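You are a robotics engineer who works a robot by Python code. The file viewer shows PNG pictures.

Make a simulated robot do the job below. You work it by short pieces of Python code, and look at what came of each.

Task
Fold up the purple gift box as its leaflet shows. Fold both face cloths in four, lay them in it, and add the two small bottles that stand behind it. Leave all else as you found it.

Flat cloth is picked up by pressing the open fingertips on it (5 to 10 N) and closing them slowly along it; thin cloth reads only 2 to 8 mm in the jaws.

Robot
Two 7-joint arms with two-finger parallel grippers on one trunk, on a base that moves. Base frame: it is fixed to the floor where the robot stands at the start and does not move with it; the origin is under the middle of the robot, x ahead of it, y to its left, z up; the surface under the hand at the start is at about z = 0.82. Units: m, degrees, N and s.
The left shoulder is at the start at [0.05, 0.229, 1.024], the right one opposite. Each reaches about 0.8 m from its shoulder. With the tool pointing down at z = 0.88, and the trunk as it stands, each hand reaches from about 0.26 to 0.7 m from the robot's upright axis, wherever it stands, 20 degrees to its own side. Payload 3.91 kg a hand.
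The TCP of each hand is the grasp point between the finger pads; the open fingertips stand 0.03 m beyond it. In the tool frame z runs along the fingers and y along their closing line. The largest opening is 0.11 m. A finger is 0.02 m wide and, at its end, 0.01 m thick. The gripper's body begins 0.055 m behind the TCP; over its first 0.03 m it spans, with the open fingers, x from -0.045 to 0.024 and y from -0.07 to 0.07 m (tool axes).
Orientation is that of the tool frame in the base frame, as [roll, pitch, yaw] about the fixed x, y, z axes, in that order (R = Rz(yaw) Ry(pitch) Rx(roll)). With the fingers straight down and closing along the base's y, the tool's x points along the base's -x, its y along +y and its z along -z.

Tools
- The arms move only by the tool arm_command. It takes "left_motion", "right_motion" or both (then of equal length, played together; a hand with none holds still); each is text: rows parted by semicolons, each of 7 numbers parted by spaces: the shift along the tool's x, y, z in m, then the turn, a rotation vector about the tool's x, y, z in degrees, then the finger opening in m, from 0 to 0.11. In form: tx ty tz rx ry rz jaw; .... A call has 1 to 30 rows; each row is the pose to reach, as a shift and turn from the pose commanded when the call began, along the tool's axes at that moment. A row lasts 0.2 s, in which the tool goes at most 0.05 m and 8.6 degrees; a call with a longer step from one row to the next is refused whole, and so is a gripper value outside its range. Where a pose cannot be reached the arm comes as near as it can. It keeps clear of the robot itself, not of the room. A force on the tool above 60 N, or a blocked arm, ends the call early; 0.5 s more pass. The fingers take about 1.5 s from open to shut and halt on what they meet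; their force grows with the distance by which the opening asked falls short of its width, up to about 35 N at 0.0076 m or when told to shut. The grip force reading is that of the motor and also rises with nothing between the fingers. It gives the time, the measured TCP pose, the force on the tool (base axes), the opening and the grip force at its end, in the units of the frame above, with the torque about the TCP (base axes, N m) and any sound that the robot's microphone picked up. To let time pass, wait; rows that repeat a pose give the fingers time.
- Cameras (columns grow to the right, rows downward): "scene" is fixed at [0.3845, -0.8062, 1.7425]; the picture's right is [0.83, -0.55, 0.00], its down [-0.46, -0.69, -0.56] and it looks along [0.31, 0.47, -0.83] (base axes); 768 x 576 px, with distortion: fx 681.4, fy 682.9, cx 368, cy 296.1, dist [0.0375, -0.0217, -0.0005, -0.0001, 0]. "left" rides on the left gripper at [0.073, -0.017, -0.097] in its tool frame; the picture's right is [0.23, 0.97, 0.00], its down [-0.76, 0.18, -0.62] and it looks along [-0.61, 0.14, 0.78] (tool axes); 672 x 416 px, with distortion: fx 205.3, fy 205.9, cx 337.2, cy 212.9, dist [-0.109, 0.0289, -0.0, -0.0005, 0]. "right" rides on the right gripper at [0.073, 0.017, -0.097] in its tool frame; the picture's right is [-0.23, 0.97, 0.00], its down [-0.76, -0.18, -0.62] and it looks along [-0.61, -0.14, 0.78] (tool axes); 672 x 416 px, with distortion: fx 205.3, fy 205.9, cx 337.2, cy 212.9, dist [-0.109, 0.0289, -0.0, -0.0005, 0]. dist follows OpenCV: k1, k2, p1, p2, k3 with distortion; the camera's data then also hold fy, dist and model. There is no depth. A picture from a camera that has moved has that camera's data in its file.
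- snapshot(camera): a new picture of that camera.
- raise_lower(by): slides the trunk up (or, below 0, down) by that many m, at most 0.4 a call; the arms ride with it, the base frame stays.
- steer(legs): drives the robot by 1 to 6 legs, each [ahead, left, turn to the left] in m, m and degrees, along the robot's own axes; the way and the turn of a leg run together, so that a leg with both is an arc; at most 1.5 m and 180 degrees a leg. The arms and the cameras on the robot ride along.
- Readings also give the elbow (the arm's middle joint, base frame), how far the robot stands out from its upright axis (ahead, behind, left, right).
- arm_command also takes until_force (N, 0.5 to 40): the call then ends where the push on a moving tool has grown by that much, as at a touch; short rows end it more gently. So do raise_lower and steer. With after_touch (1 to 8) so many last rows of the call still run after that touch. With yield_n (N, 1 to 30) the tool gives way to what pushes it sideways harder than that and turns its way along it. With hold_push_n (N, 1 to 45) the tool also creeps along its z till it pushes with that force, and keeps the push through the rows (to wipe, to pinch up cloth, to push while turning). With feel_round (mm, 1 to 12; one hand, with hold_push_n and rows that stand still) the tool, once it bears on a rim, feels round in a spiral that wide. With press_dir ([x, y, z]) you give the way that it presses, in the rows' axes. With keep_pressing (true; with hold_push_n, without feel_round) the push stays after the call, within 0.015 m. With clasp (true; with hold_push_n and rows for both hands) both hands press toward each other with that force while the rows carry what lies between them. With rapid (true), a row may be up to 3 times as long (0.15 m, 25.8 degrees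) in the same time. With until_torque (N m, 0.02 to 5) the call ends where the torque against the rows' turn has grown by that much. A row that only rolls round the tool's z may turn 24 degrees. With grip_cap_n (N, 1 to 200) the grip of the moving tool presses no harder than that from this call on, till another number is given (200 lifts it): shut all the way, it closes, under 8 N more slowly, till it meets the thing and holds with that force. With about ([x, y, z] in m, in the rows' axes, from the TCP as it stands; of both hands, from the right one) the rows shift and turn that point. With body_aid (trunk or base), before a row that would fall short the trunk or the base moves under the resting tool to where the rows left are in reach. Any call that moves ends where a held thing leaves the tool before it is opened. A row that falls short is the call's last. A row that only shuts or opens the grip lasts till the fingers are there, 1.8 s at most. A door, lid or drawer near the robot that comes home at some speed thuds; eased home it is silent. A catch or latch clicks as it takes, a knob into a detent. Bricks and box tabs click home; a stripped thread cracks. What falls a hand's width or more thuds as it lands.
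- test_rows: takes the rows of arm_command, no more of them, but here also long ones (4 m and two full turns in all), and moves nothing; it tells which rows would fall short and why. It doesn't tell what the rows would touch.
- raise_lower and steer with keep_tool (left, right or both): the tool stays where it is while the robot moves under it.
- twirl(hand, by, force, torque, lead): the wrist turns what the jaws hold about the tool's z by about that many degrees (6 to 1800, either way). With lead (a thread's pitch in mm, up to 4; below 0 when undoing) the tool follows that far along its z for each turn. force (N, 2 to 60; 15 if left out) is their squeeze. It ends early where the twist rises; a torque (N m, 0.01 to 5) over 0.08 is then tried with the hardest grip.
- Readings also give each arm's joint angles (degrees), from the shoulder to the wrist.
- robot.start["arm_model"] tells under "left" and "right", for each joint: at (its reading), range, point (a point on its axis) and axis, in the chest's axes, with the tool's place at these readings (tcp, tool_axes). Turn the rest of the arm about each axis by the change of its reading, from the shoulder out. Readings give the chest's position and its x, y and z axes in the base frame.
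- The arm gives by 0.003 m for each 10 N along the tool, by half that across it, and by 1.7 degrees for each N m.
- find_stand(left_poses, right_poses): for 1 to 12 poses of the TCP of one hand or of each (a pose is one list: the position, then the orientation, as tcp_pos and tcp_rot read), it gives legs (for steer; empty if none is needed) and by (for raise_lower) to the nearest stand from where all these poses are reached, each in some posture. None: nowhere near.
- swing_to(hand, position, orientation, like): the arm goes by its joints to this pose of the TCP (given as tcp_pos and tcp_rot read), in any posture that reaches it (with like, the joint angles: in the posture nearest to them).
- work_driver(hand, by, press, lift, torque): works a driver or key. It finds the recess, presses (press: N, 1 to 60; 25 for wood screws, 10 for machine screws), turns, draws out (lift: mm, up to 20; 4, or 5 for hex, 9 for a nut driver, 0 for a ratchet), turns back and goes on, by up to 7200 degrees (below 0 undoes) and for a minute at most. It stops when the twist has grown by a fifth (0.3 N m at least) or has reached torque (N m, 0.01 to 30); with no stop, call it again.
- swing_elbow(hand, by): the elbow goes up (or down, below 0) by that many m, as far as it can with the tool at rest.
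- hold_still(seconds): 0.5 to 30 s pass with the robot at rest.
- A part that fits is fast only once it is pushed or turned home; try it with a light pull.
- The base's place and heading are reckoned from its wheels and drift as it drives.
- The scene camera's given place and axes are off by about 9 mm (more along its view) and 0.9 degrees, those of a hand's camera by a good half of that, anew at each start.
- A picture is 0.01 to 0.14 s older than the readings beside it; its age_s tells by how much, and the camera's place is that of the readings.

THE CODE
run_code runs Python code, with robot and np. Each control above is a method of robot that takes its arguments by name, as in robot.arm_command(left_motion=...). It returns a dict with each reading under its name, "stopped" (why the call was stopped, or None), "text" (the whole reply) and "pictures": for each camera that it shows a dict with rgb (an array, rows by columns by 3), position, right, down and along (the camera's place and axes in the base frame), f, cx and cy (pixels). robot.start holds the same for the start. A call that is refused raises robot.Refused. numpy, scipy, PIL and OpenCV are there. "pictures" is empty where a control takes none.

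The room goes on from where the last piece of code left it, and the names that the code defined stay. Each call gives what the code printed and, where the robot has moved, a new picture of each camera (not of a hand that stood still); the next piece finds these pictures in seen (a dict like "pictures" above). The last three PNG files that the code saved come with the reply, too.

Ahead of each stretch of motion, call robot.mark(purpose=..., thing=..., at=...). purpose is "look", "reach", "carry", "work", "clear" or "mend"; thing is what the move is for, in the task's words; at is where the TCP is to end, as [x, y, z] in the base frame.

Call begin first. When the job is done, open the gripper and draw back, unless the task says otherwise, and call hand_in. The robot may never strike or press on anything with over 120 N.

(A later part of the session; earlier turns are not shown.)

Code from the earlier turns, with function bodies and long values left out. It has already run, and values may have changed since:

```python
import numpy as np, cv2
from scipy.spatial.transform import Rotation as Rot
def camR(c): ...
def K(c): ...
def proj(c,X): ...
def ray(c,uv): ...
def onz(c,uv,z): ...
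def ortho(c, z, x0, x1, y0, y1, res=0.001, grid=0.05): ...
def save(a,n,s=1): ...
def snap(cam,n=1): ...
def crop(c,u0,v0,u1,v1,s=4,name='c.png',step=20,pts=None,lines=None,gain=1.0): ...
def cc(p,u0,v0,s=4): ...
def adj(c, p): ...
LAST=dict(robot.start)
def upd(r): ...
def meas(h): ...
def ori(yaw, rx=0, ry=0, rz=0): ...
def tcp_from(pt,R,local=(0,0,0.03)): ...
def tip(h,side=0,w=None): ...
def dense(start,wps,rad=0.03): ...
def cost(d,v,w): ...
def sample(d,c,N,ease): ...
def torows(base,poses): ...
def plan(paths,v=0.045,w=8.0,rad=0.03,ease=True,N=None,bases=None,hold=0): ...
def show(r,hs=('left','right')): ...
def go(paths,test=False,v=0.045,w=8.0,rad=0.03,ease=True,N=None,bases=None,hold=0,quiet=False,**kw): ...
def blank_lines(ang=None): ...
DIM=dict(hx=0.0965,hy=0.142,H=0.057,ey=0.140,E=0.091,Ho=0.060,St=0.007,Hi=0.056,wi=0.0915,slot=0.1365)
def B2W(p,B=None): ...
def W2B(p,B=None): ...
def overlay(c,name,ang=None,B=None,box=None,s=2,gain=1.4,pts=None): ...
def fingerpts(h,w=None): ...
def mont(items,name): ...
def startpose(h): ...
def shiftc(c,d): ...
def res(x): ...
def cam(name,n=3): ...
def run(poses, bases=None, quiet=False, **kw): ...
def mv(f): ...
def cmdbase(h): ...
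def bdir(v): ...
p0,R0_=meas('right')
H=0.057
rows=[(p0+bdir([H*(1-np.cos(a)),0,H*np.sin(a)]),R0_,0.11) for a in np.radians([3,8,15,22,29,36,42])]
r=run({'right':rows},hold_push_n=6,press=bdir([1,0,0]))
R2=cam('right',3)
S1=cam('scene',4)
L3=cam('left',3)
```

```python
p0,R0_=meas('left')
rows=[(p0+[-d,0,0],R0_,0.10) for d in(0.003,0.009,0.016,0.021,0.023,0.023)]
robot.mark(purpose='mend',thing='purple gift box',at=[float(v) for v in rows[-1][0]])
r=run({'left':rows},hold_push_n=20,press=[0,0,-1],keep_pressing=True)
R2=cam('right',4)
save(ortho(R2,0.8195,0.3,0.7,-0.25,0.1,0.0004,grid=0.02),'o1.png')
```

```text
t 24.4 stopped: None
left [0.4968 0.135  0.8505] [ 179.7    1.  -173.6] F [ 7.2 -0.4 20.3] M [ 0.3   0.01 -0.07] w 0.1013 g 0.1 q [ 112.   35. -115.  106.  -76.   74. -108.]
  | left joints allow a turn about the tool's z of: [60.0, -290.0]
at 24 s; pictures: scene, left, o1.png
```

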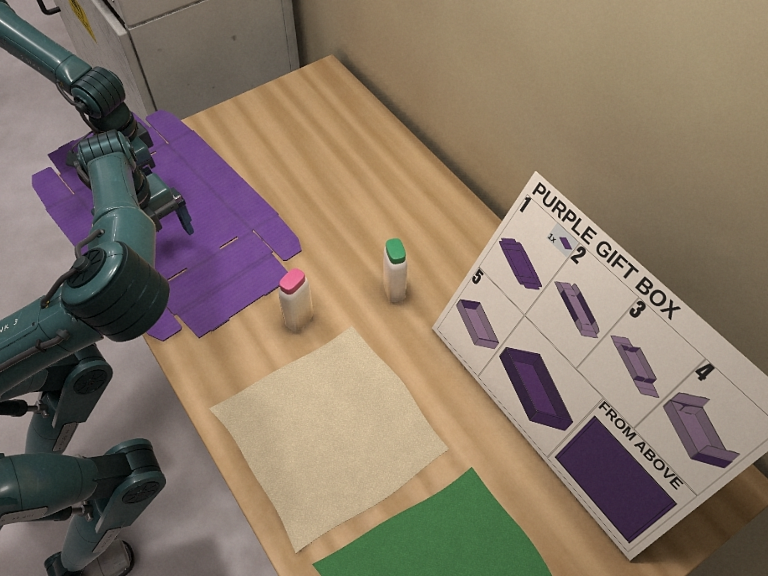

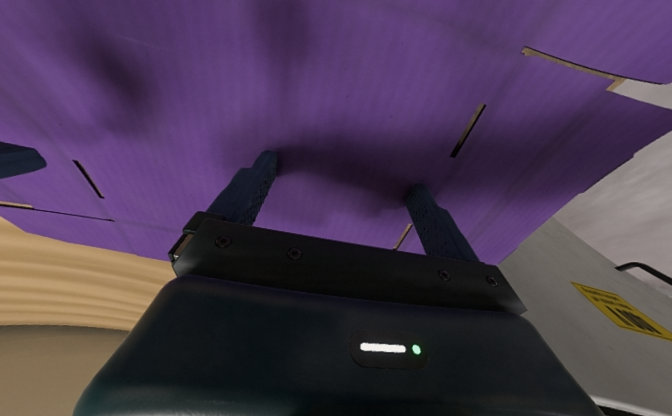

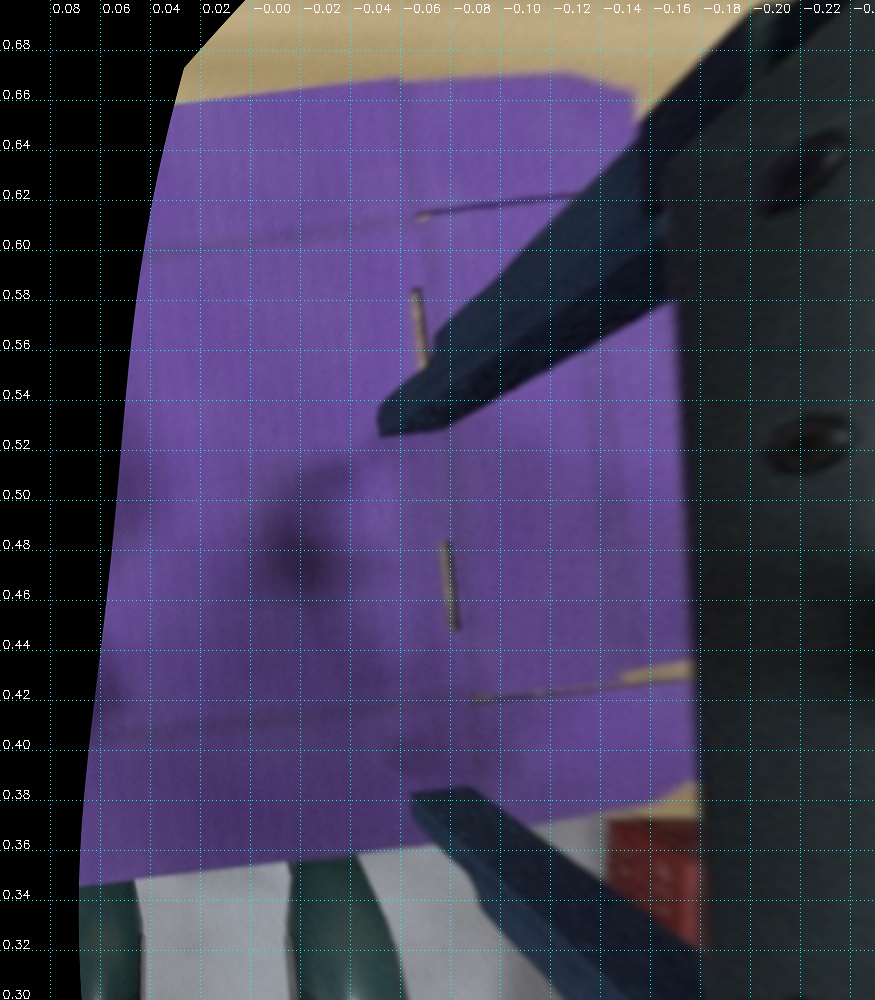

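```python
BOX=[0.502,0.0625,6.3]
Rw=ori(90,ry=-25,rz=BOX[2]); YW=-0.105
def nf(X,Z,R=None,Y=None,side=-1,w=0.11):
    R=Rw if R is None else R
    return (tcp_from(B2W([X,YW if Y is None else Y,Z]),R,(0,side*w/2,0.03)),R,w)
w1=[nf(-0.168,0.022),nf(-0.1465,-0.023)]
w2=[nf(-0.1465,0.005)]+[nf(-0.096-rr*np.cos(np.radians(a)),rr*np.sin(np.radians(a))) for a,rr in((15,0.050),(25,0.048),(35,0.046))]
w3=[nf(-0.096-rr*np.cos(np.radians(a)),rr*np.sin(np.radians(a))) for a,rr in((50,0.044),(70,0.042),(90,0.042),(120,0.042))]
rt=go({'right':w1+w2+w3},test=True,rad=0.004,v=0.015)
if 'every row' in rt['text']:
    robot.mark(purpose='reach',thing='near long wall of the gift box',at=[float(v) for v in w1[-1][0]])
    r=go({'right':w1},rad=0.008,v=0.018,hold=2)
    print(W2B(tip('right',-1))); F0=np.array(LAST['right_wrist_force']); M0=np.array(LAST['right_moment'])
    if not r['stopped'] and np.linalg.norm(F0)<2:
        robot.mark(purpose='work',thing='near long wall of the gift box',at=[float(v) for v in w2[-1][0]])
        r=go({'right':w2},rad=0.003,v=0.009,hold=3)
        print(W2B(tip('right',-1)))
        R2=cam('right',3); overlay(R2,'a.png',dict(near=42))
```

```text
17 rows: every row is in reach
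t 26.5 stopped: None
right [ 0.4049 -0.0534  0.848 ] [ 1.553e+02 -1.000e-01  9.620e+01] F [ 0.7 -0.7 -1.5] M [0.07 0.01 0.06] w 0.11 g 0.0 q [ 123.   19. -119.  134. -105.   63.   21.]
  | right joints allow a turn about the tool's z of: [160.0, -200.0]
[-0.14666354 -0.10439186 -0.02173786]
t 28.8 stopped: None
right [ 0.4144 -0.0544  0.8943] [155.2   0.4  96.6] F [-5.7 -5.2 -4.8] M [-0.15  0.14  0.23] w 0.11 g 0.2 q [ 128.   22. -115.  132.  -94.   65.   11.]
  | right joints allow a turn about the tool's z of: [160.0, -180.0]
[-0.13724077 -0.10712802  0.02449804]
at 29 s; pictures: scene, right, a.png
```

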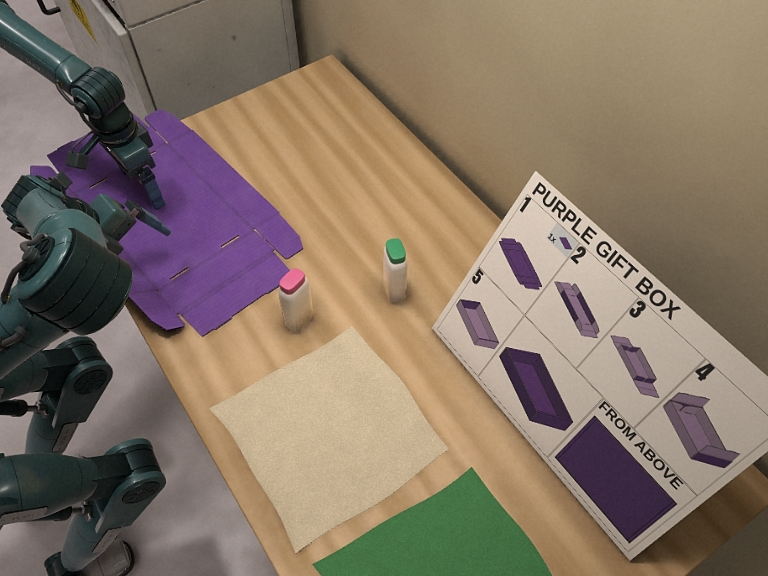

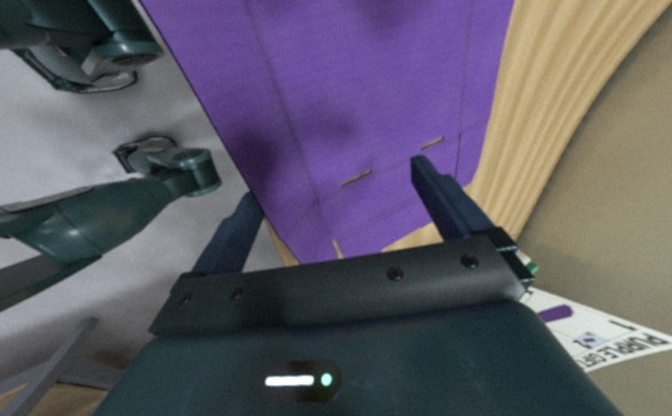

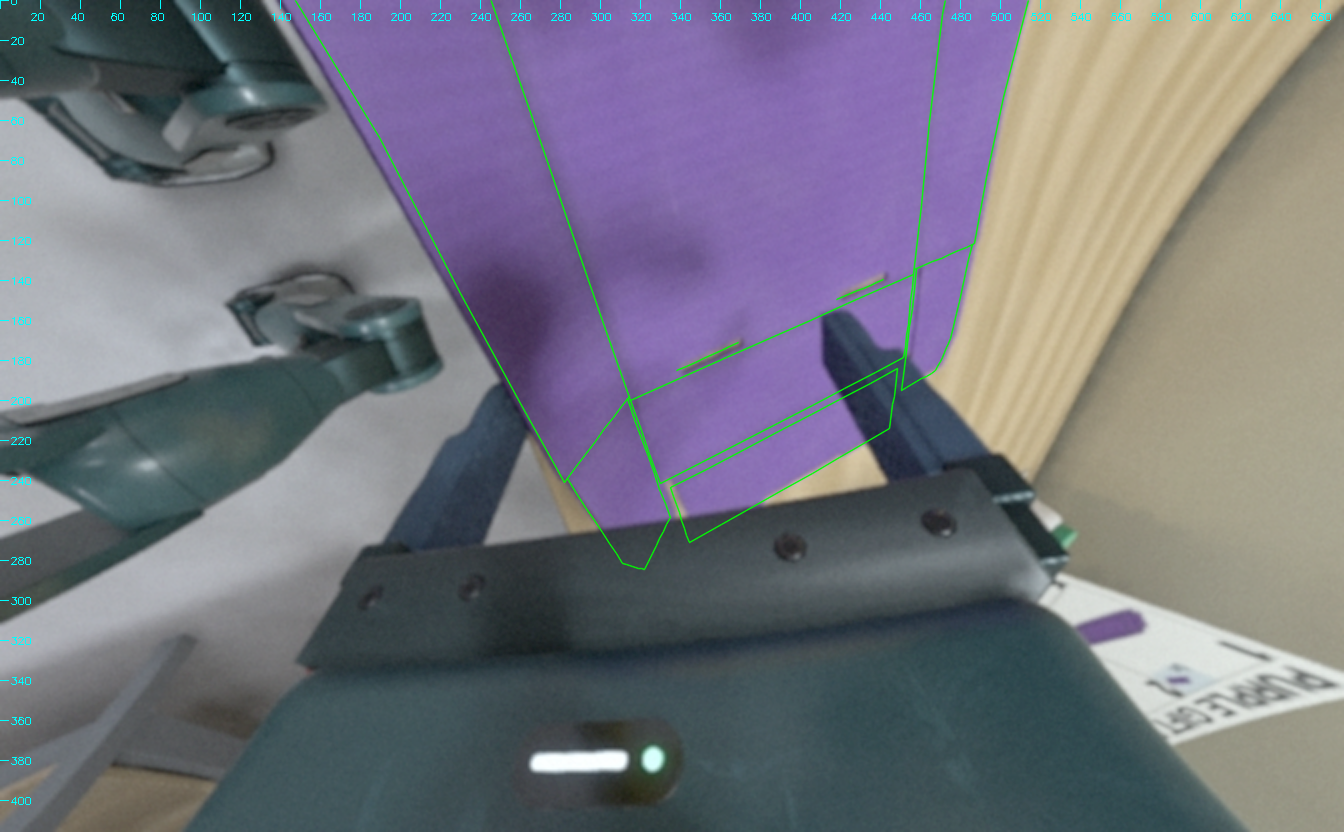

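```python
p0,R0_=meas('left')
r=run({'left':[(p0,R0_,0.10)]*3},hold_push_n=32,press=[0,0,-1],keep_pressing=True)
def arcp(a,rr,s=-1,**k): return nf(s*(0.096+rr*np.cos(np.radians(a))),rr*np.sin(np.radians(a)),side=s,**k)
CB={'right':w2[-1][:2]}
w3=[arcp(a,rr) for a,rr in((45,0.047),(55,0.047),(65,0.047),(78,0.047),(90,0.047))]
robot.mark(purpose='work',thing='near long wall of the gift box',at=[float(v) for v in w3[-1][0]])
r=go({'right':w3},bases=CB,rad=0.003,v=0.009,hold=3); show(r,('left',))
print(W2B(tip('right',-1)))
R2=cam('right',3); overlay(R2,'a.png',dict(near=88))
```

```text
t 29.6 stopped: None
left [0.4967 0.1349 0.8504] [ 179.7    1.2 -173.3] F [ 7.6  1.8 32.9] M [0.42 0.12 0.  ] w 0.1013 g 0.0 q [ 112.   35. -115.  107.  -77.   74. -107.]
  | left joints allow a turn about the tool's z of: [60.0, -290.0]
t 31.7 stopped: None
right [ 0.4512 -0.0493  0.9176] [155.4   0.3  96.4] F [-5.2 -2.9 -0.4] M [-0.15  0.35  0.14] w 0.11 g 0.5 q [ 128.   23. -114.  124.  -90.   66.    2.]
  | right joints allow a turn about the tool's z of: [170.0, -170.0]
t 31.7 stopped: None
left [0.4967 0.1349 0.8504] [ 179.7    1.2 -173.3] F [ 8.2  1.9 31.9] M [0.39 0.1  0.06] w 0.1013 g 0.1 q [ 112.   35. -115.  106.  -77.   74. -107.]
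  | right joints allow a turn about the tool's z of: [170.0, -170.0]
[-0.10028056 -0.10587852  0.04792816]
at 32 s; pictures: scene, right, a.png
```

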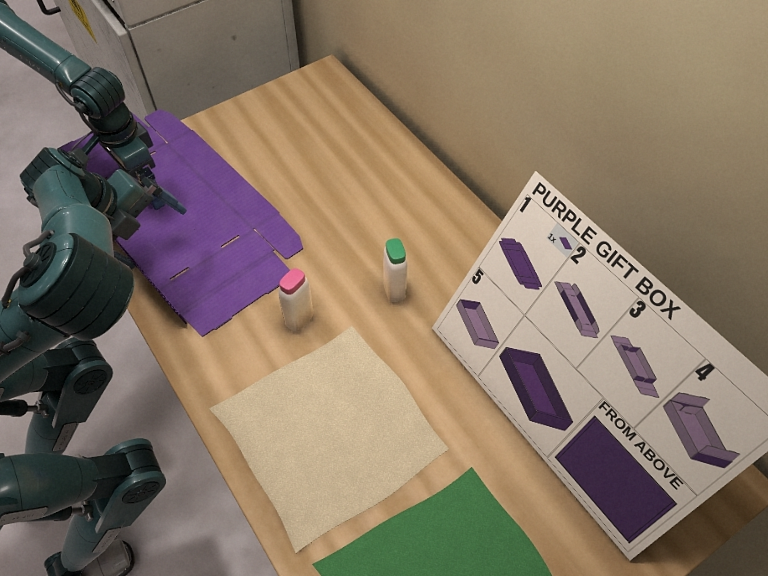

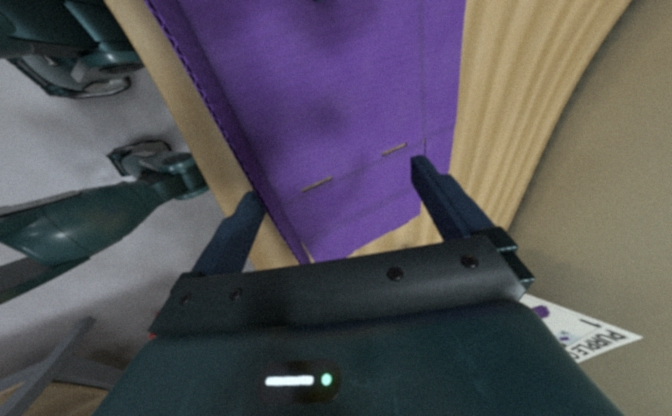

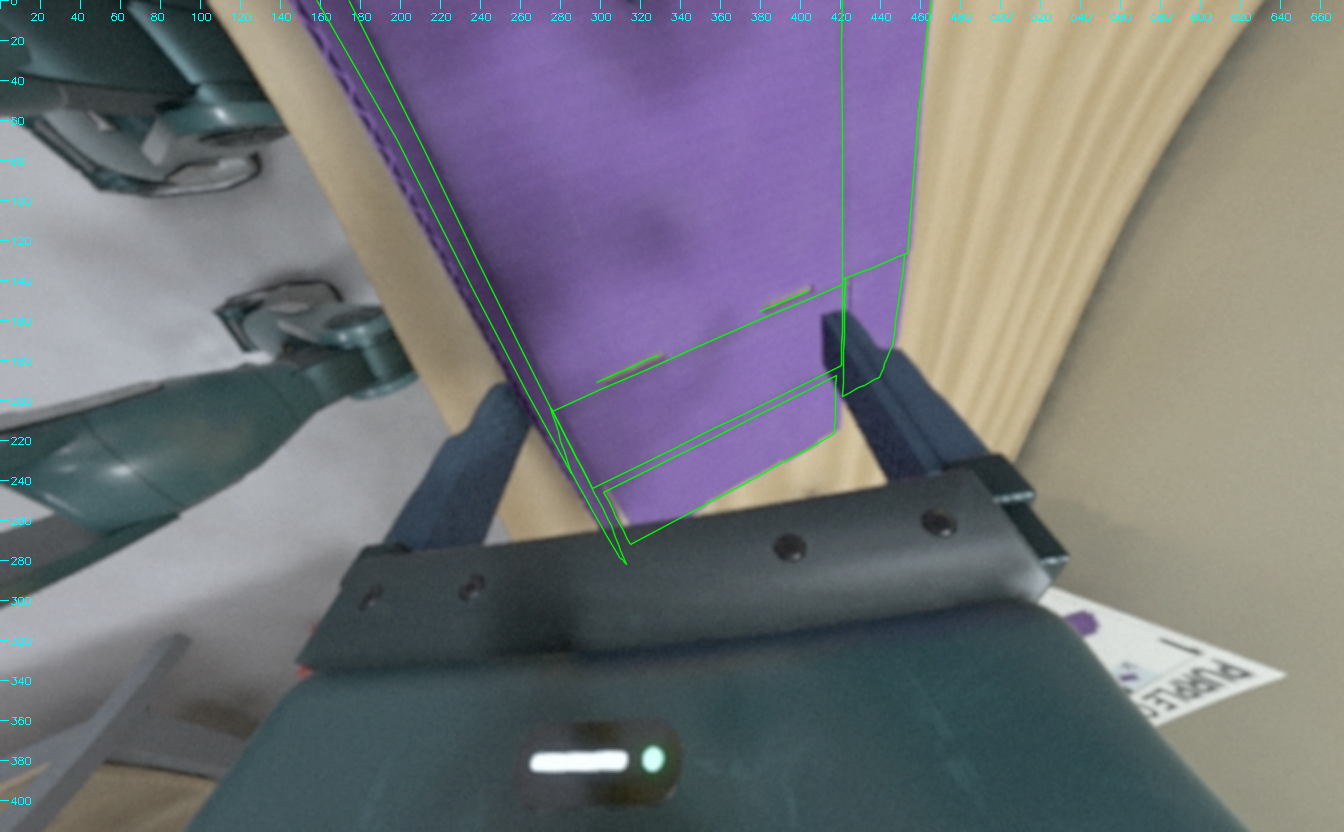

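```python
CB={'right':w3[-1][:2]}
w4=[arcp(a,0.047) for a in(102,114,125)]
robot.mark(purpose='work',thing='near long wall of the gift box',at=[float(v) for v in w4[-1][0]])
r=go({'right':w4},bases=CB,rad=0.003,v=0.009,hold=1)
print(W2B(tip('right',-1)))
R2=cam('right',2); overlay(R2,'a.png',dict(near=120))
CB={'right':w4[-1][:2]}
w5=[arcp(108,0.052),nf(-0.096,0.068)]
robot.mark(purpose='clear',thing='near long wall of the gift box',at=[float(v) for v in w5[-1][0]])
r=go({'right':w5},bases=CB,rad=0.005,v=0.015)
R3=cam('right',2); overlay(R3,'b.png',dict(near=90))
```

```text
t 33.2 stopped: None
right [ 0.4789 -0.0457  0.9111] [155.2   0.   96.2] F [-3.  -1.   3.3] M [0.06 0.39 0.07] w 0.11 g 0.0 q [ 126.   22. -115.  119.  -90.   64.   -2.]
  | right joints allow a turn about the tool's z of: [170.0, -170.0]
[-0.07217789 -0.10494653  0.04129681]
t 35.1 stopped: None
right [ 0.4543 -0.0483  0.938 ] [1.547e+02 1.000e-01 9.630e+01] F [ 1.1 -0.5 -1.7] M [0.06 0.03 0.05] w 0.11 g 0.0 q [ 130.   24. -112.  122.  -87.   67.   -0.]
  | right joints allow a turn about the tool's z of: [170.0, -170.0]
at 35 s; pictures: scene, right, a.png, b.png
```

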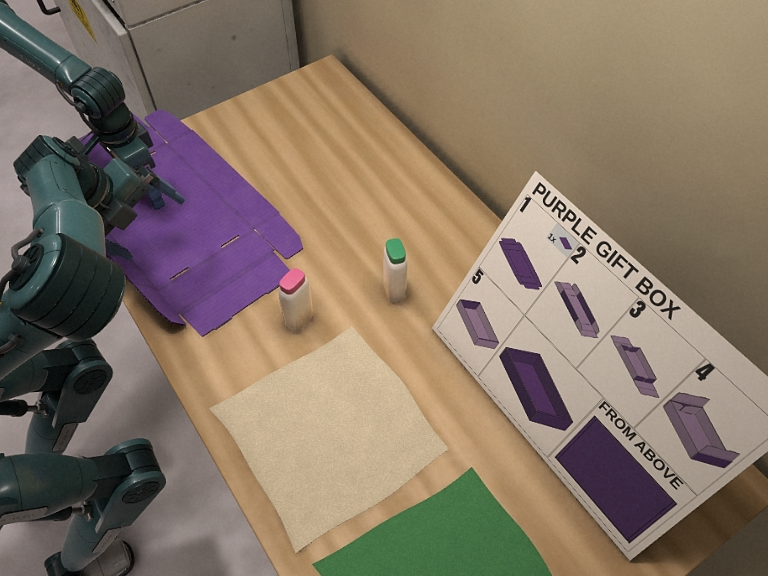

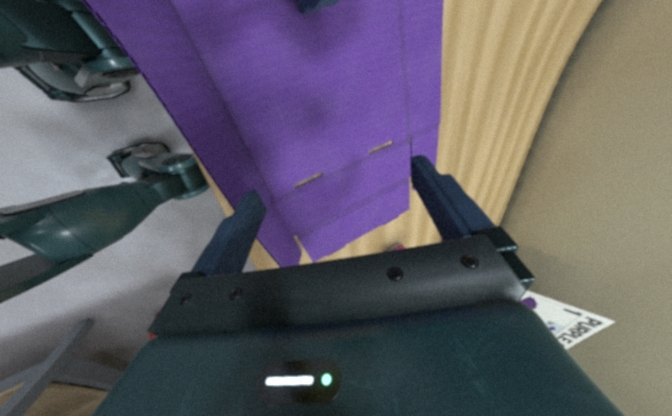

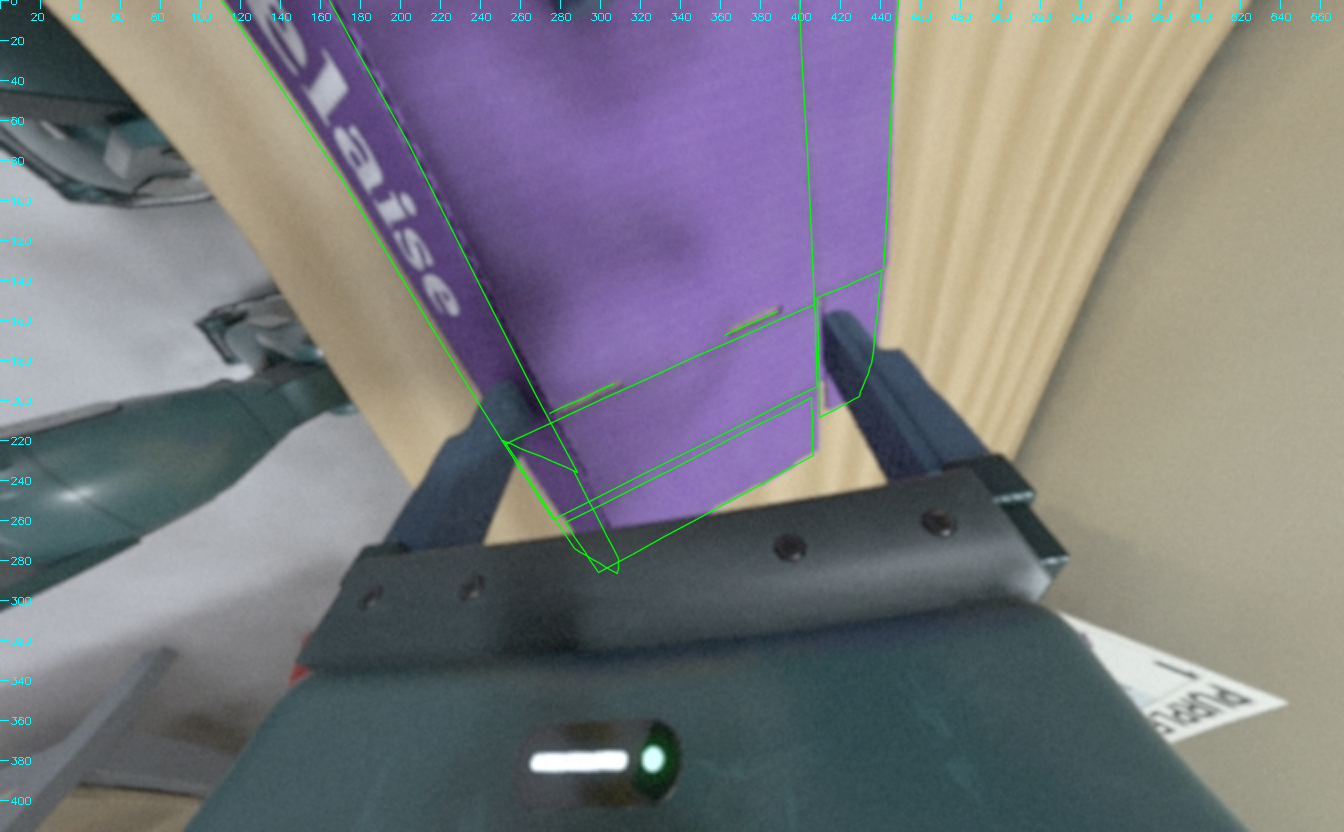

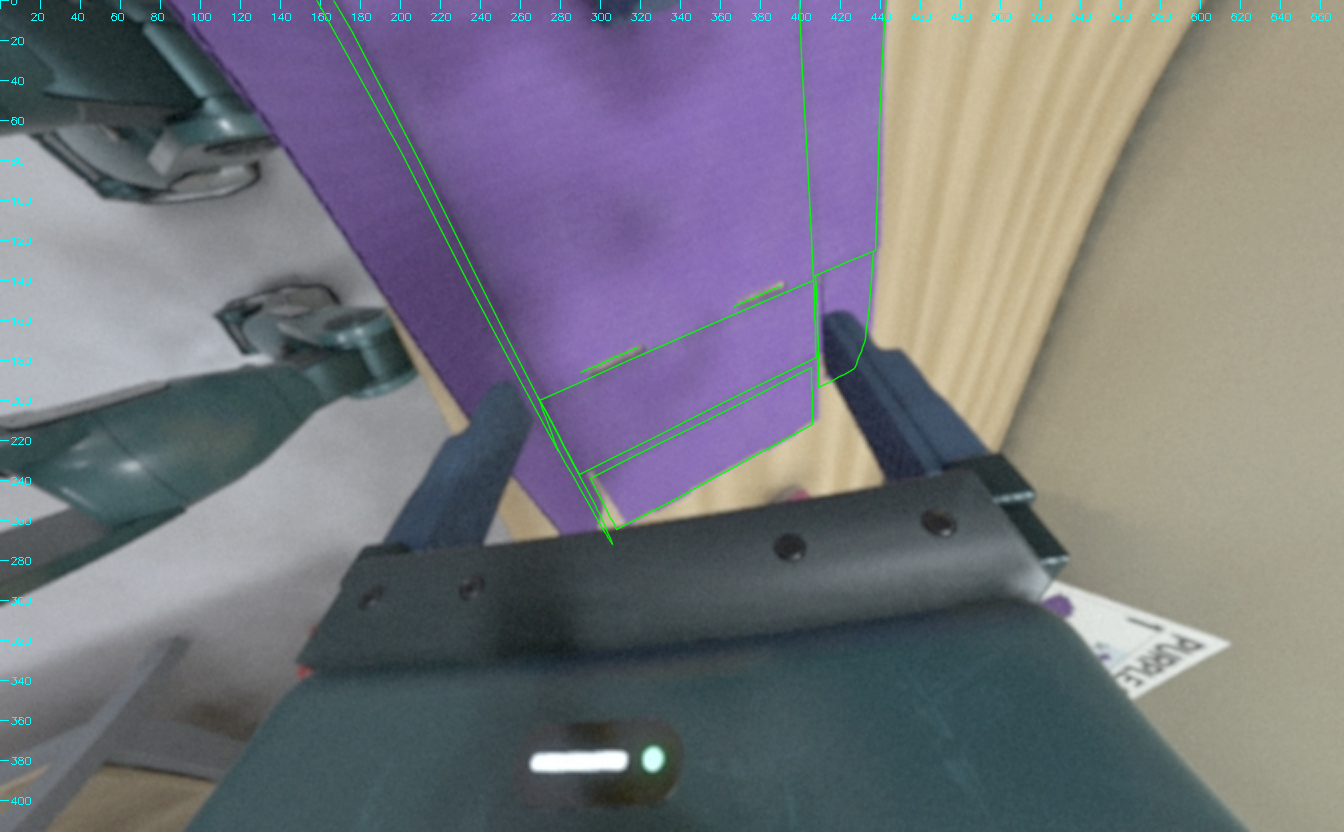

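```python
def wallang(c,uv,s=-1,H=None,B=None):
    # angle of a long wall whose top edge is seen at pixel uv
    H=H or DIM['H']; d=ray(c,[uv])[0]; o=W2B(c['position'],B); d=Rot.from_euler('z',-(B or BOX)[2],degrees=True).apply(d)
    o2=np.array([s*o[0]-DIM['hx'],o[2]]); d2=np.array([s*d[0],d[2]])
    a=d2@d2;b=2*o2@d2;cq=o2@o2-H*H; D=b*b-4*a*cq
    if D<0: return None
    return [round(float(np.degrees(np.arctan2(*(o2+t*d2)[::-1]))),1) for t in((-b-np.sqrt(D))/2/a,(-b+np.sqrt(D))/2/a)]
print(wallang(R3,(88,0)),wallang(R3,(145,80)),wallang(R3,(228,208)))
print(wallang(R2,(167,0)),wallang(R2,(232,120)))
R3=cam('right',2);L3=cam('left',2);S1=cam('scene',3)
print(wallang(R3,(145,80)))
overlay(R3,'b.png',dict(near=50))
overlay(L3,'c.png',dict(near=50))
```

```text
[61.4, -34.2] [59.7, -31.6] [58.3, -29.5]
[120.2, -112.7] [122.1, -116.0]
[59.7, -31.6]
at 35 s; pictures: b.png, c.png
```

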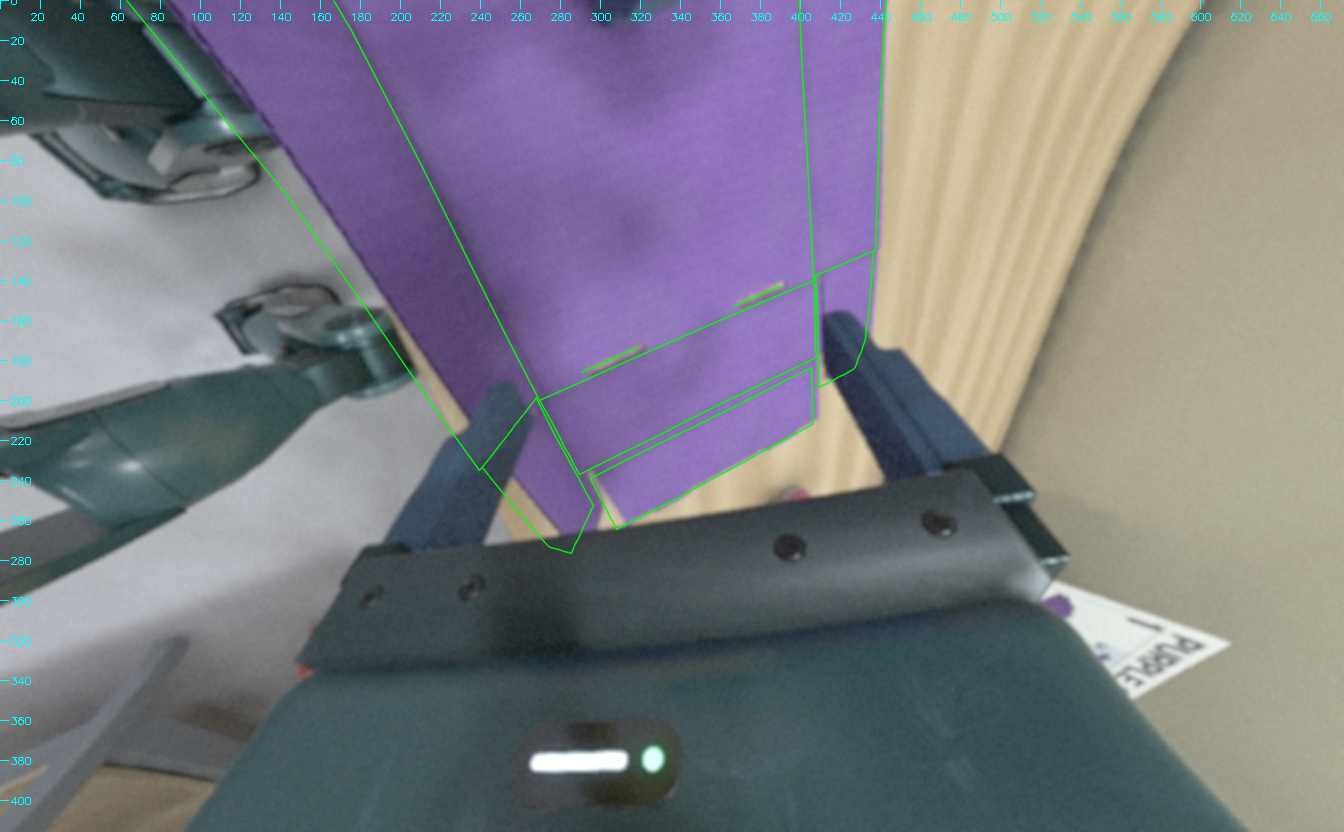

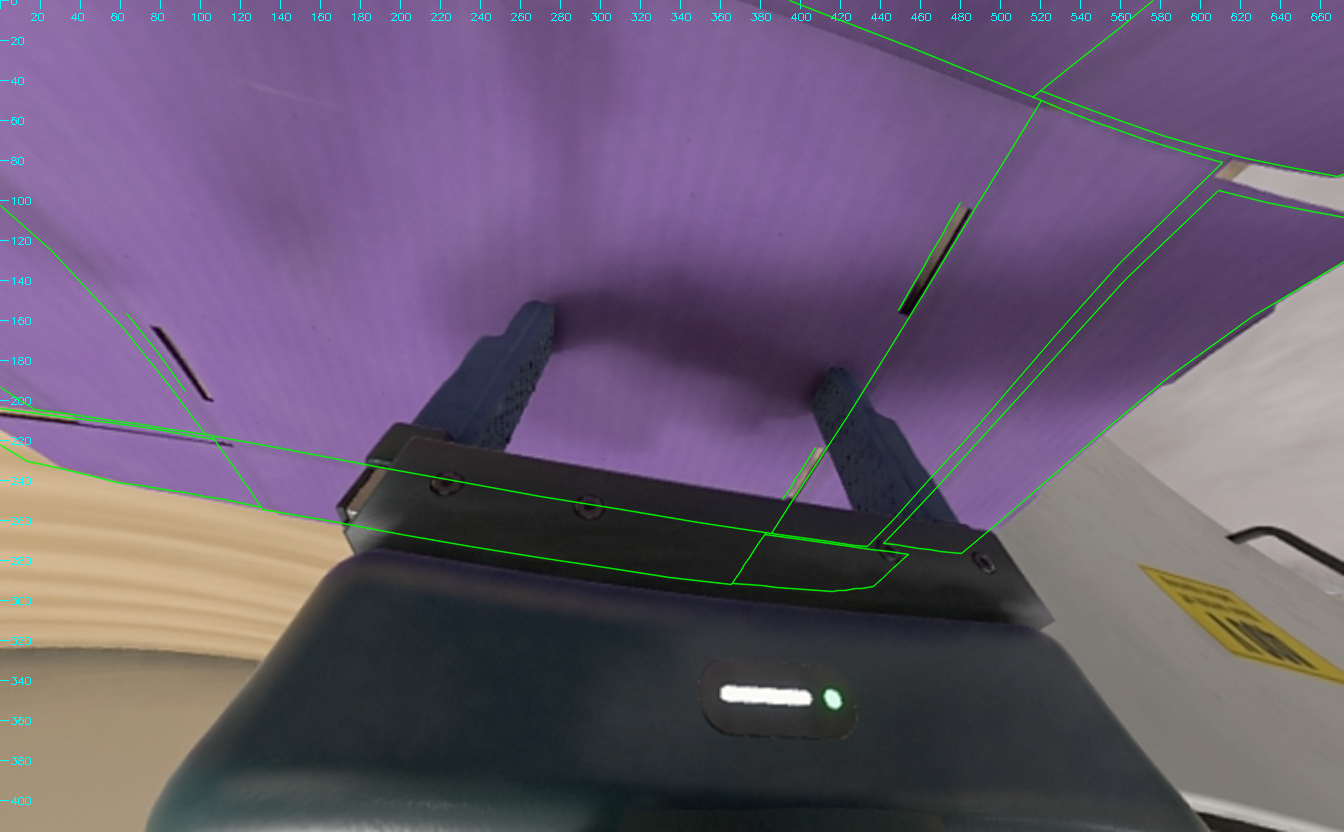

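```python
w6=[nf(-0.128,0.068),nf(-0.139,0.052),arcp(47,0.05)]+[arcp(a,0.047) for a in(62,78,94,110,126,142,152,162)]
rt=go({'right':w6},test=True,rad=0.003,v=0.012)
if 'every row' in rt['text']:
    robot.mark(purpose='work',thing='near long wall of the gift box',at=[float(v) for v in w6[-1][0]])
    r=go({'right':w6},rad=0.003,v=0.012,hold=1)
    print(W2B(tip('right',-1)))
    R2=cam('right',2); overlay(R2,'a.png',dict(near=158))
    w7=[arcp(145,0.05),arcp(125,0.056),arcp(118,0.072)]
    robot.mark(purpose='clear',thing='near long wall of the gift box',at=[float(v) for v in w7[-1][0]])
    r=go({'right':w7},bases={'right':w6[-1][:2]},rad=0.005,v=0.015)
    R3=cam('right',2); overlay(R3,'b.png',dict(near=90))
```

```text
15 rows: every row is in reach
t 38.8 stopped: None
right [ 0.4968 -0.0436  0.8934] [156.9  -0.2  96.5] F [-6.5 -4.2 20.4] M [-0.2   1.26  0.15] w 0.1098 g 0.0 q [ 123.   21. -117.  114.  -91.   62.   -5.]
  | right joints allow a turn about the tool's z of: [170.0, -170.0]
[-0.05553986 -0.10485232  0.02476635]
t 40.6 stopped: None
right [ 0.4893 -0.0446  0.9329] [155.1  -0.2  96.3] F [ 0.8 -0.4 -1.7] M [0.04 0.   0.02] w 0.11 g 0.1 q [ 127.   23. -114.  116.  -87.   66.   -6.]
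  | right joints allow a turn about the tool's z of: [180.0, -160.0]
at 41 s; pictures: scene, right, a.png, b.png
```

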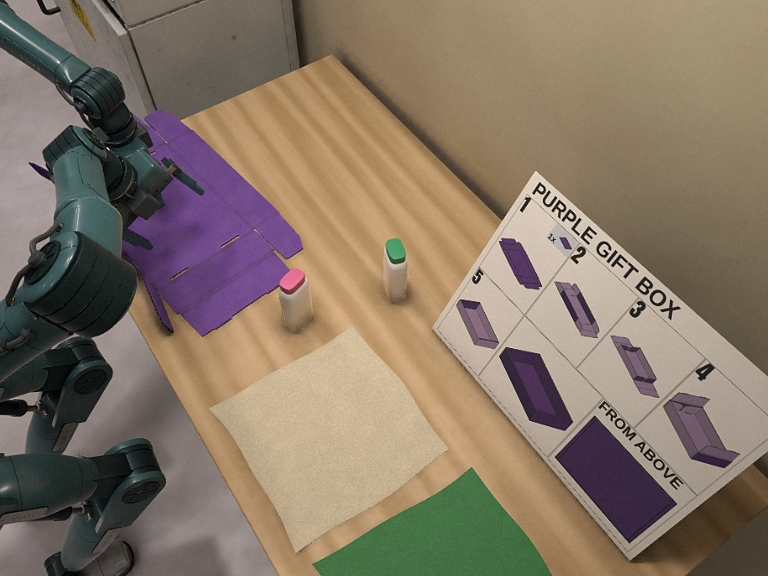

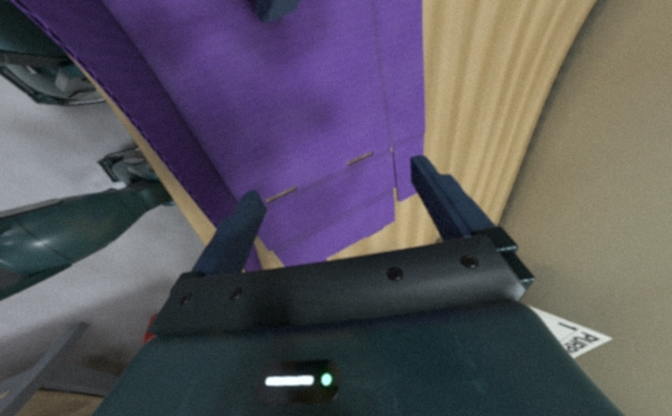

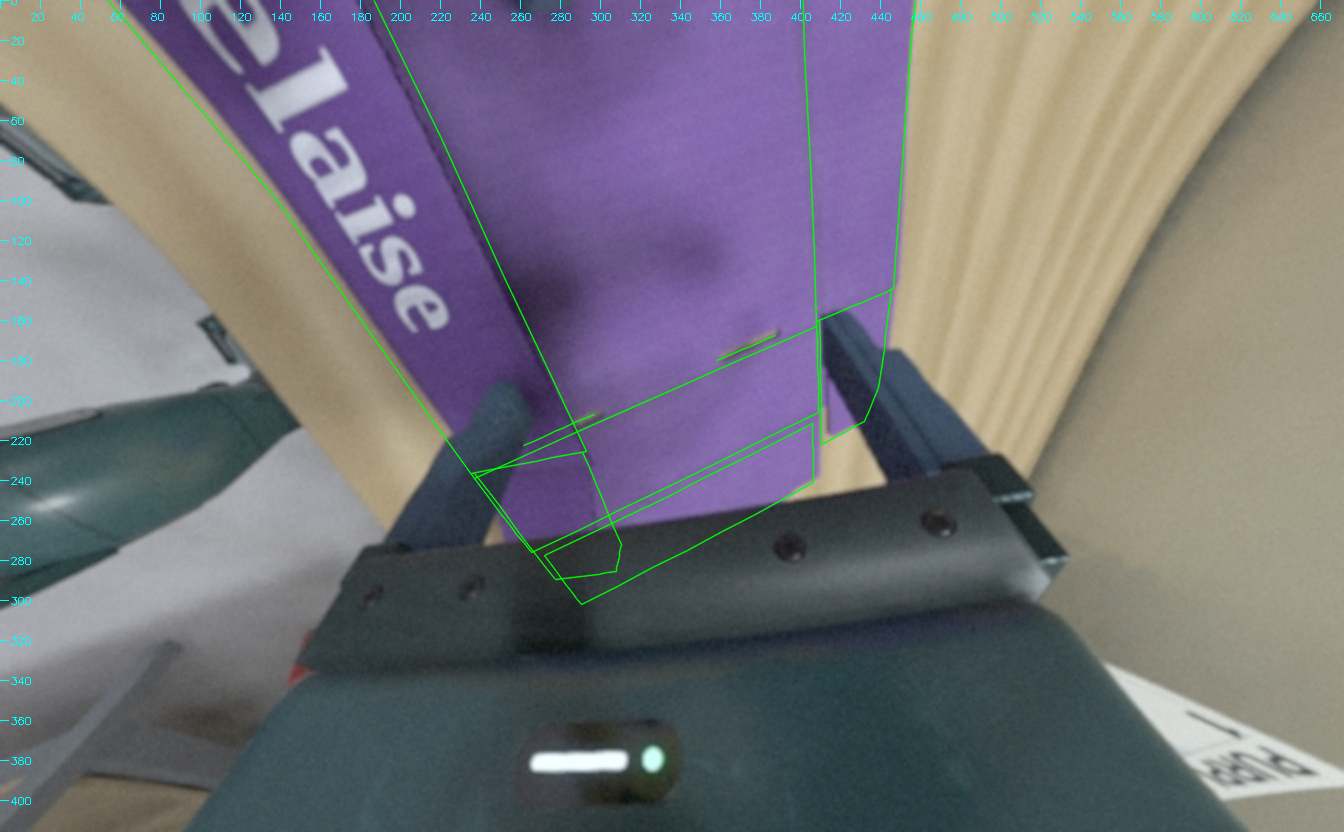

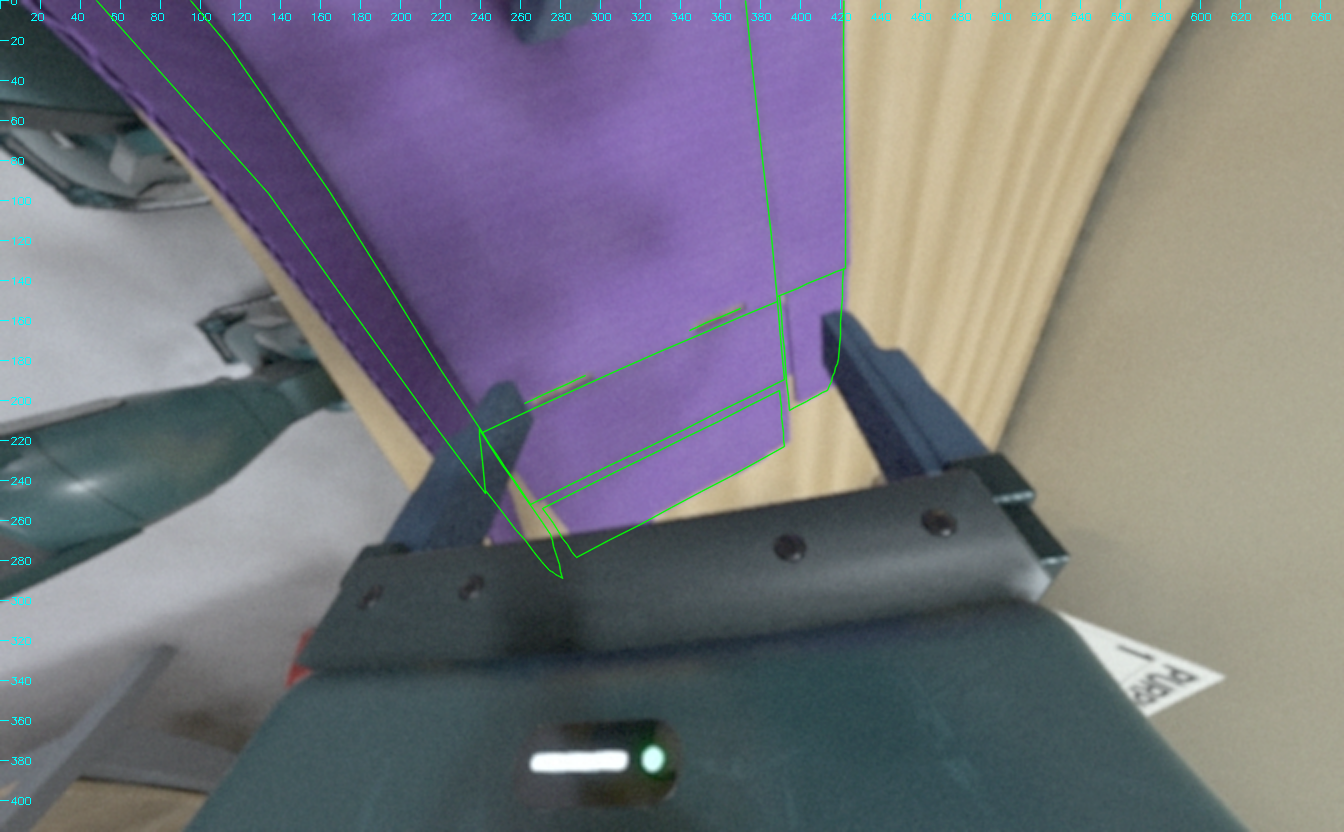

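```python
print(wallang(R3,(15,0)),wallang(R3,(125,118)),wallang(R3,(212,222)))
print(wallang(R2,(183,0)),wallang(R2,(243,120)))
R3=cam('right',2);L3=cam('left',2);S1=cam('scene',4)
overlay(S1,'a.png',dict(near=77),box=(10,90,330,350),s=4)
crop(S1,100,240,230,350,9,'b.png',gain=1.6)
overlay(L3,'c.png',dict(near=77))
```

```text
[80.2, -38.5] [79.0, -36.5] [82.6, -42.3]
[153.7, -147.9] [157.4, -152.9]
at 41 s; pictures: a.png, b.png, c.png
```

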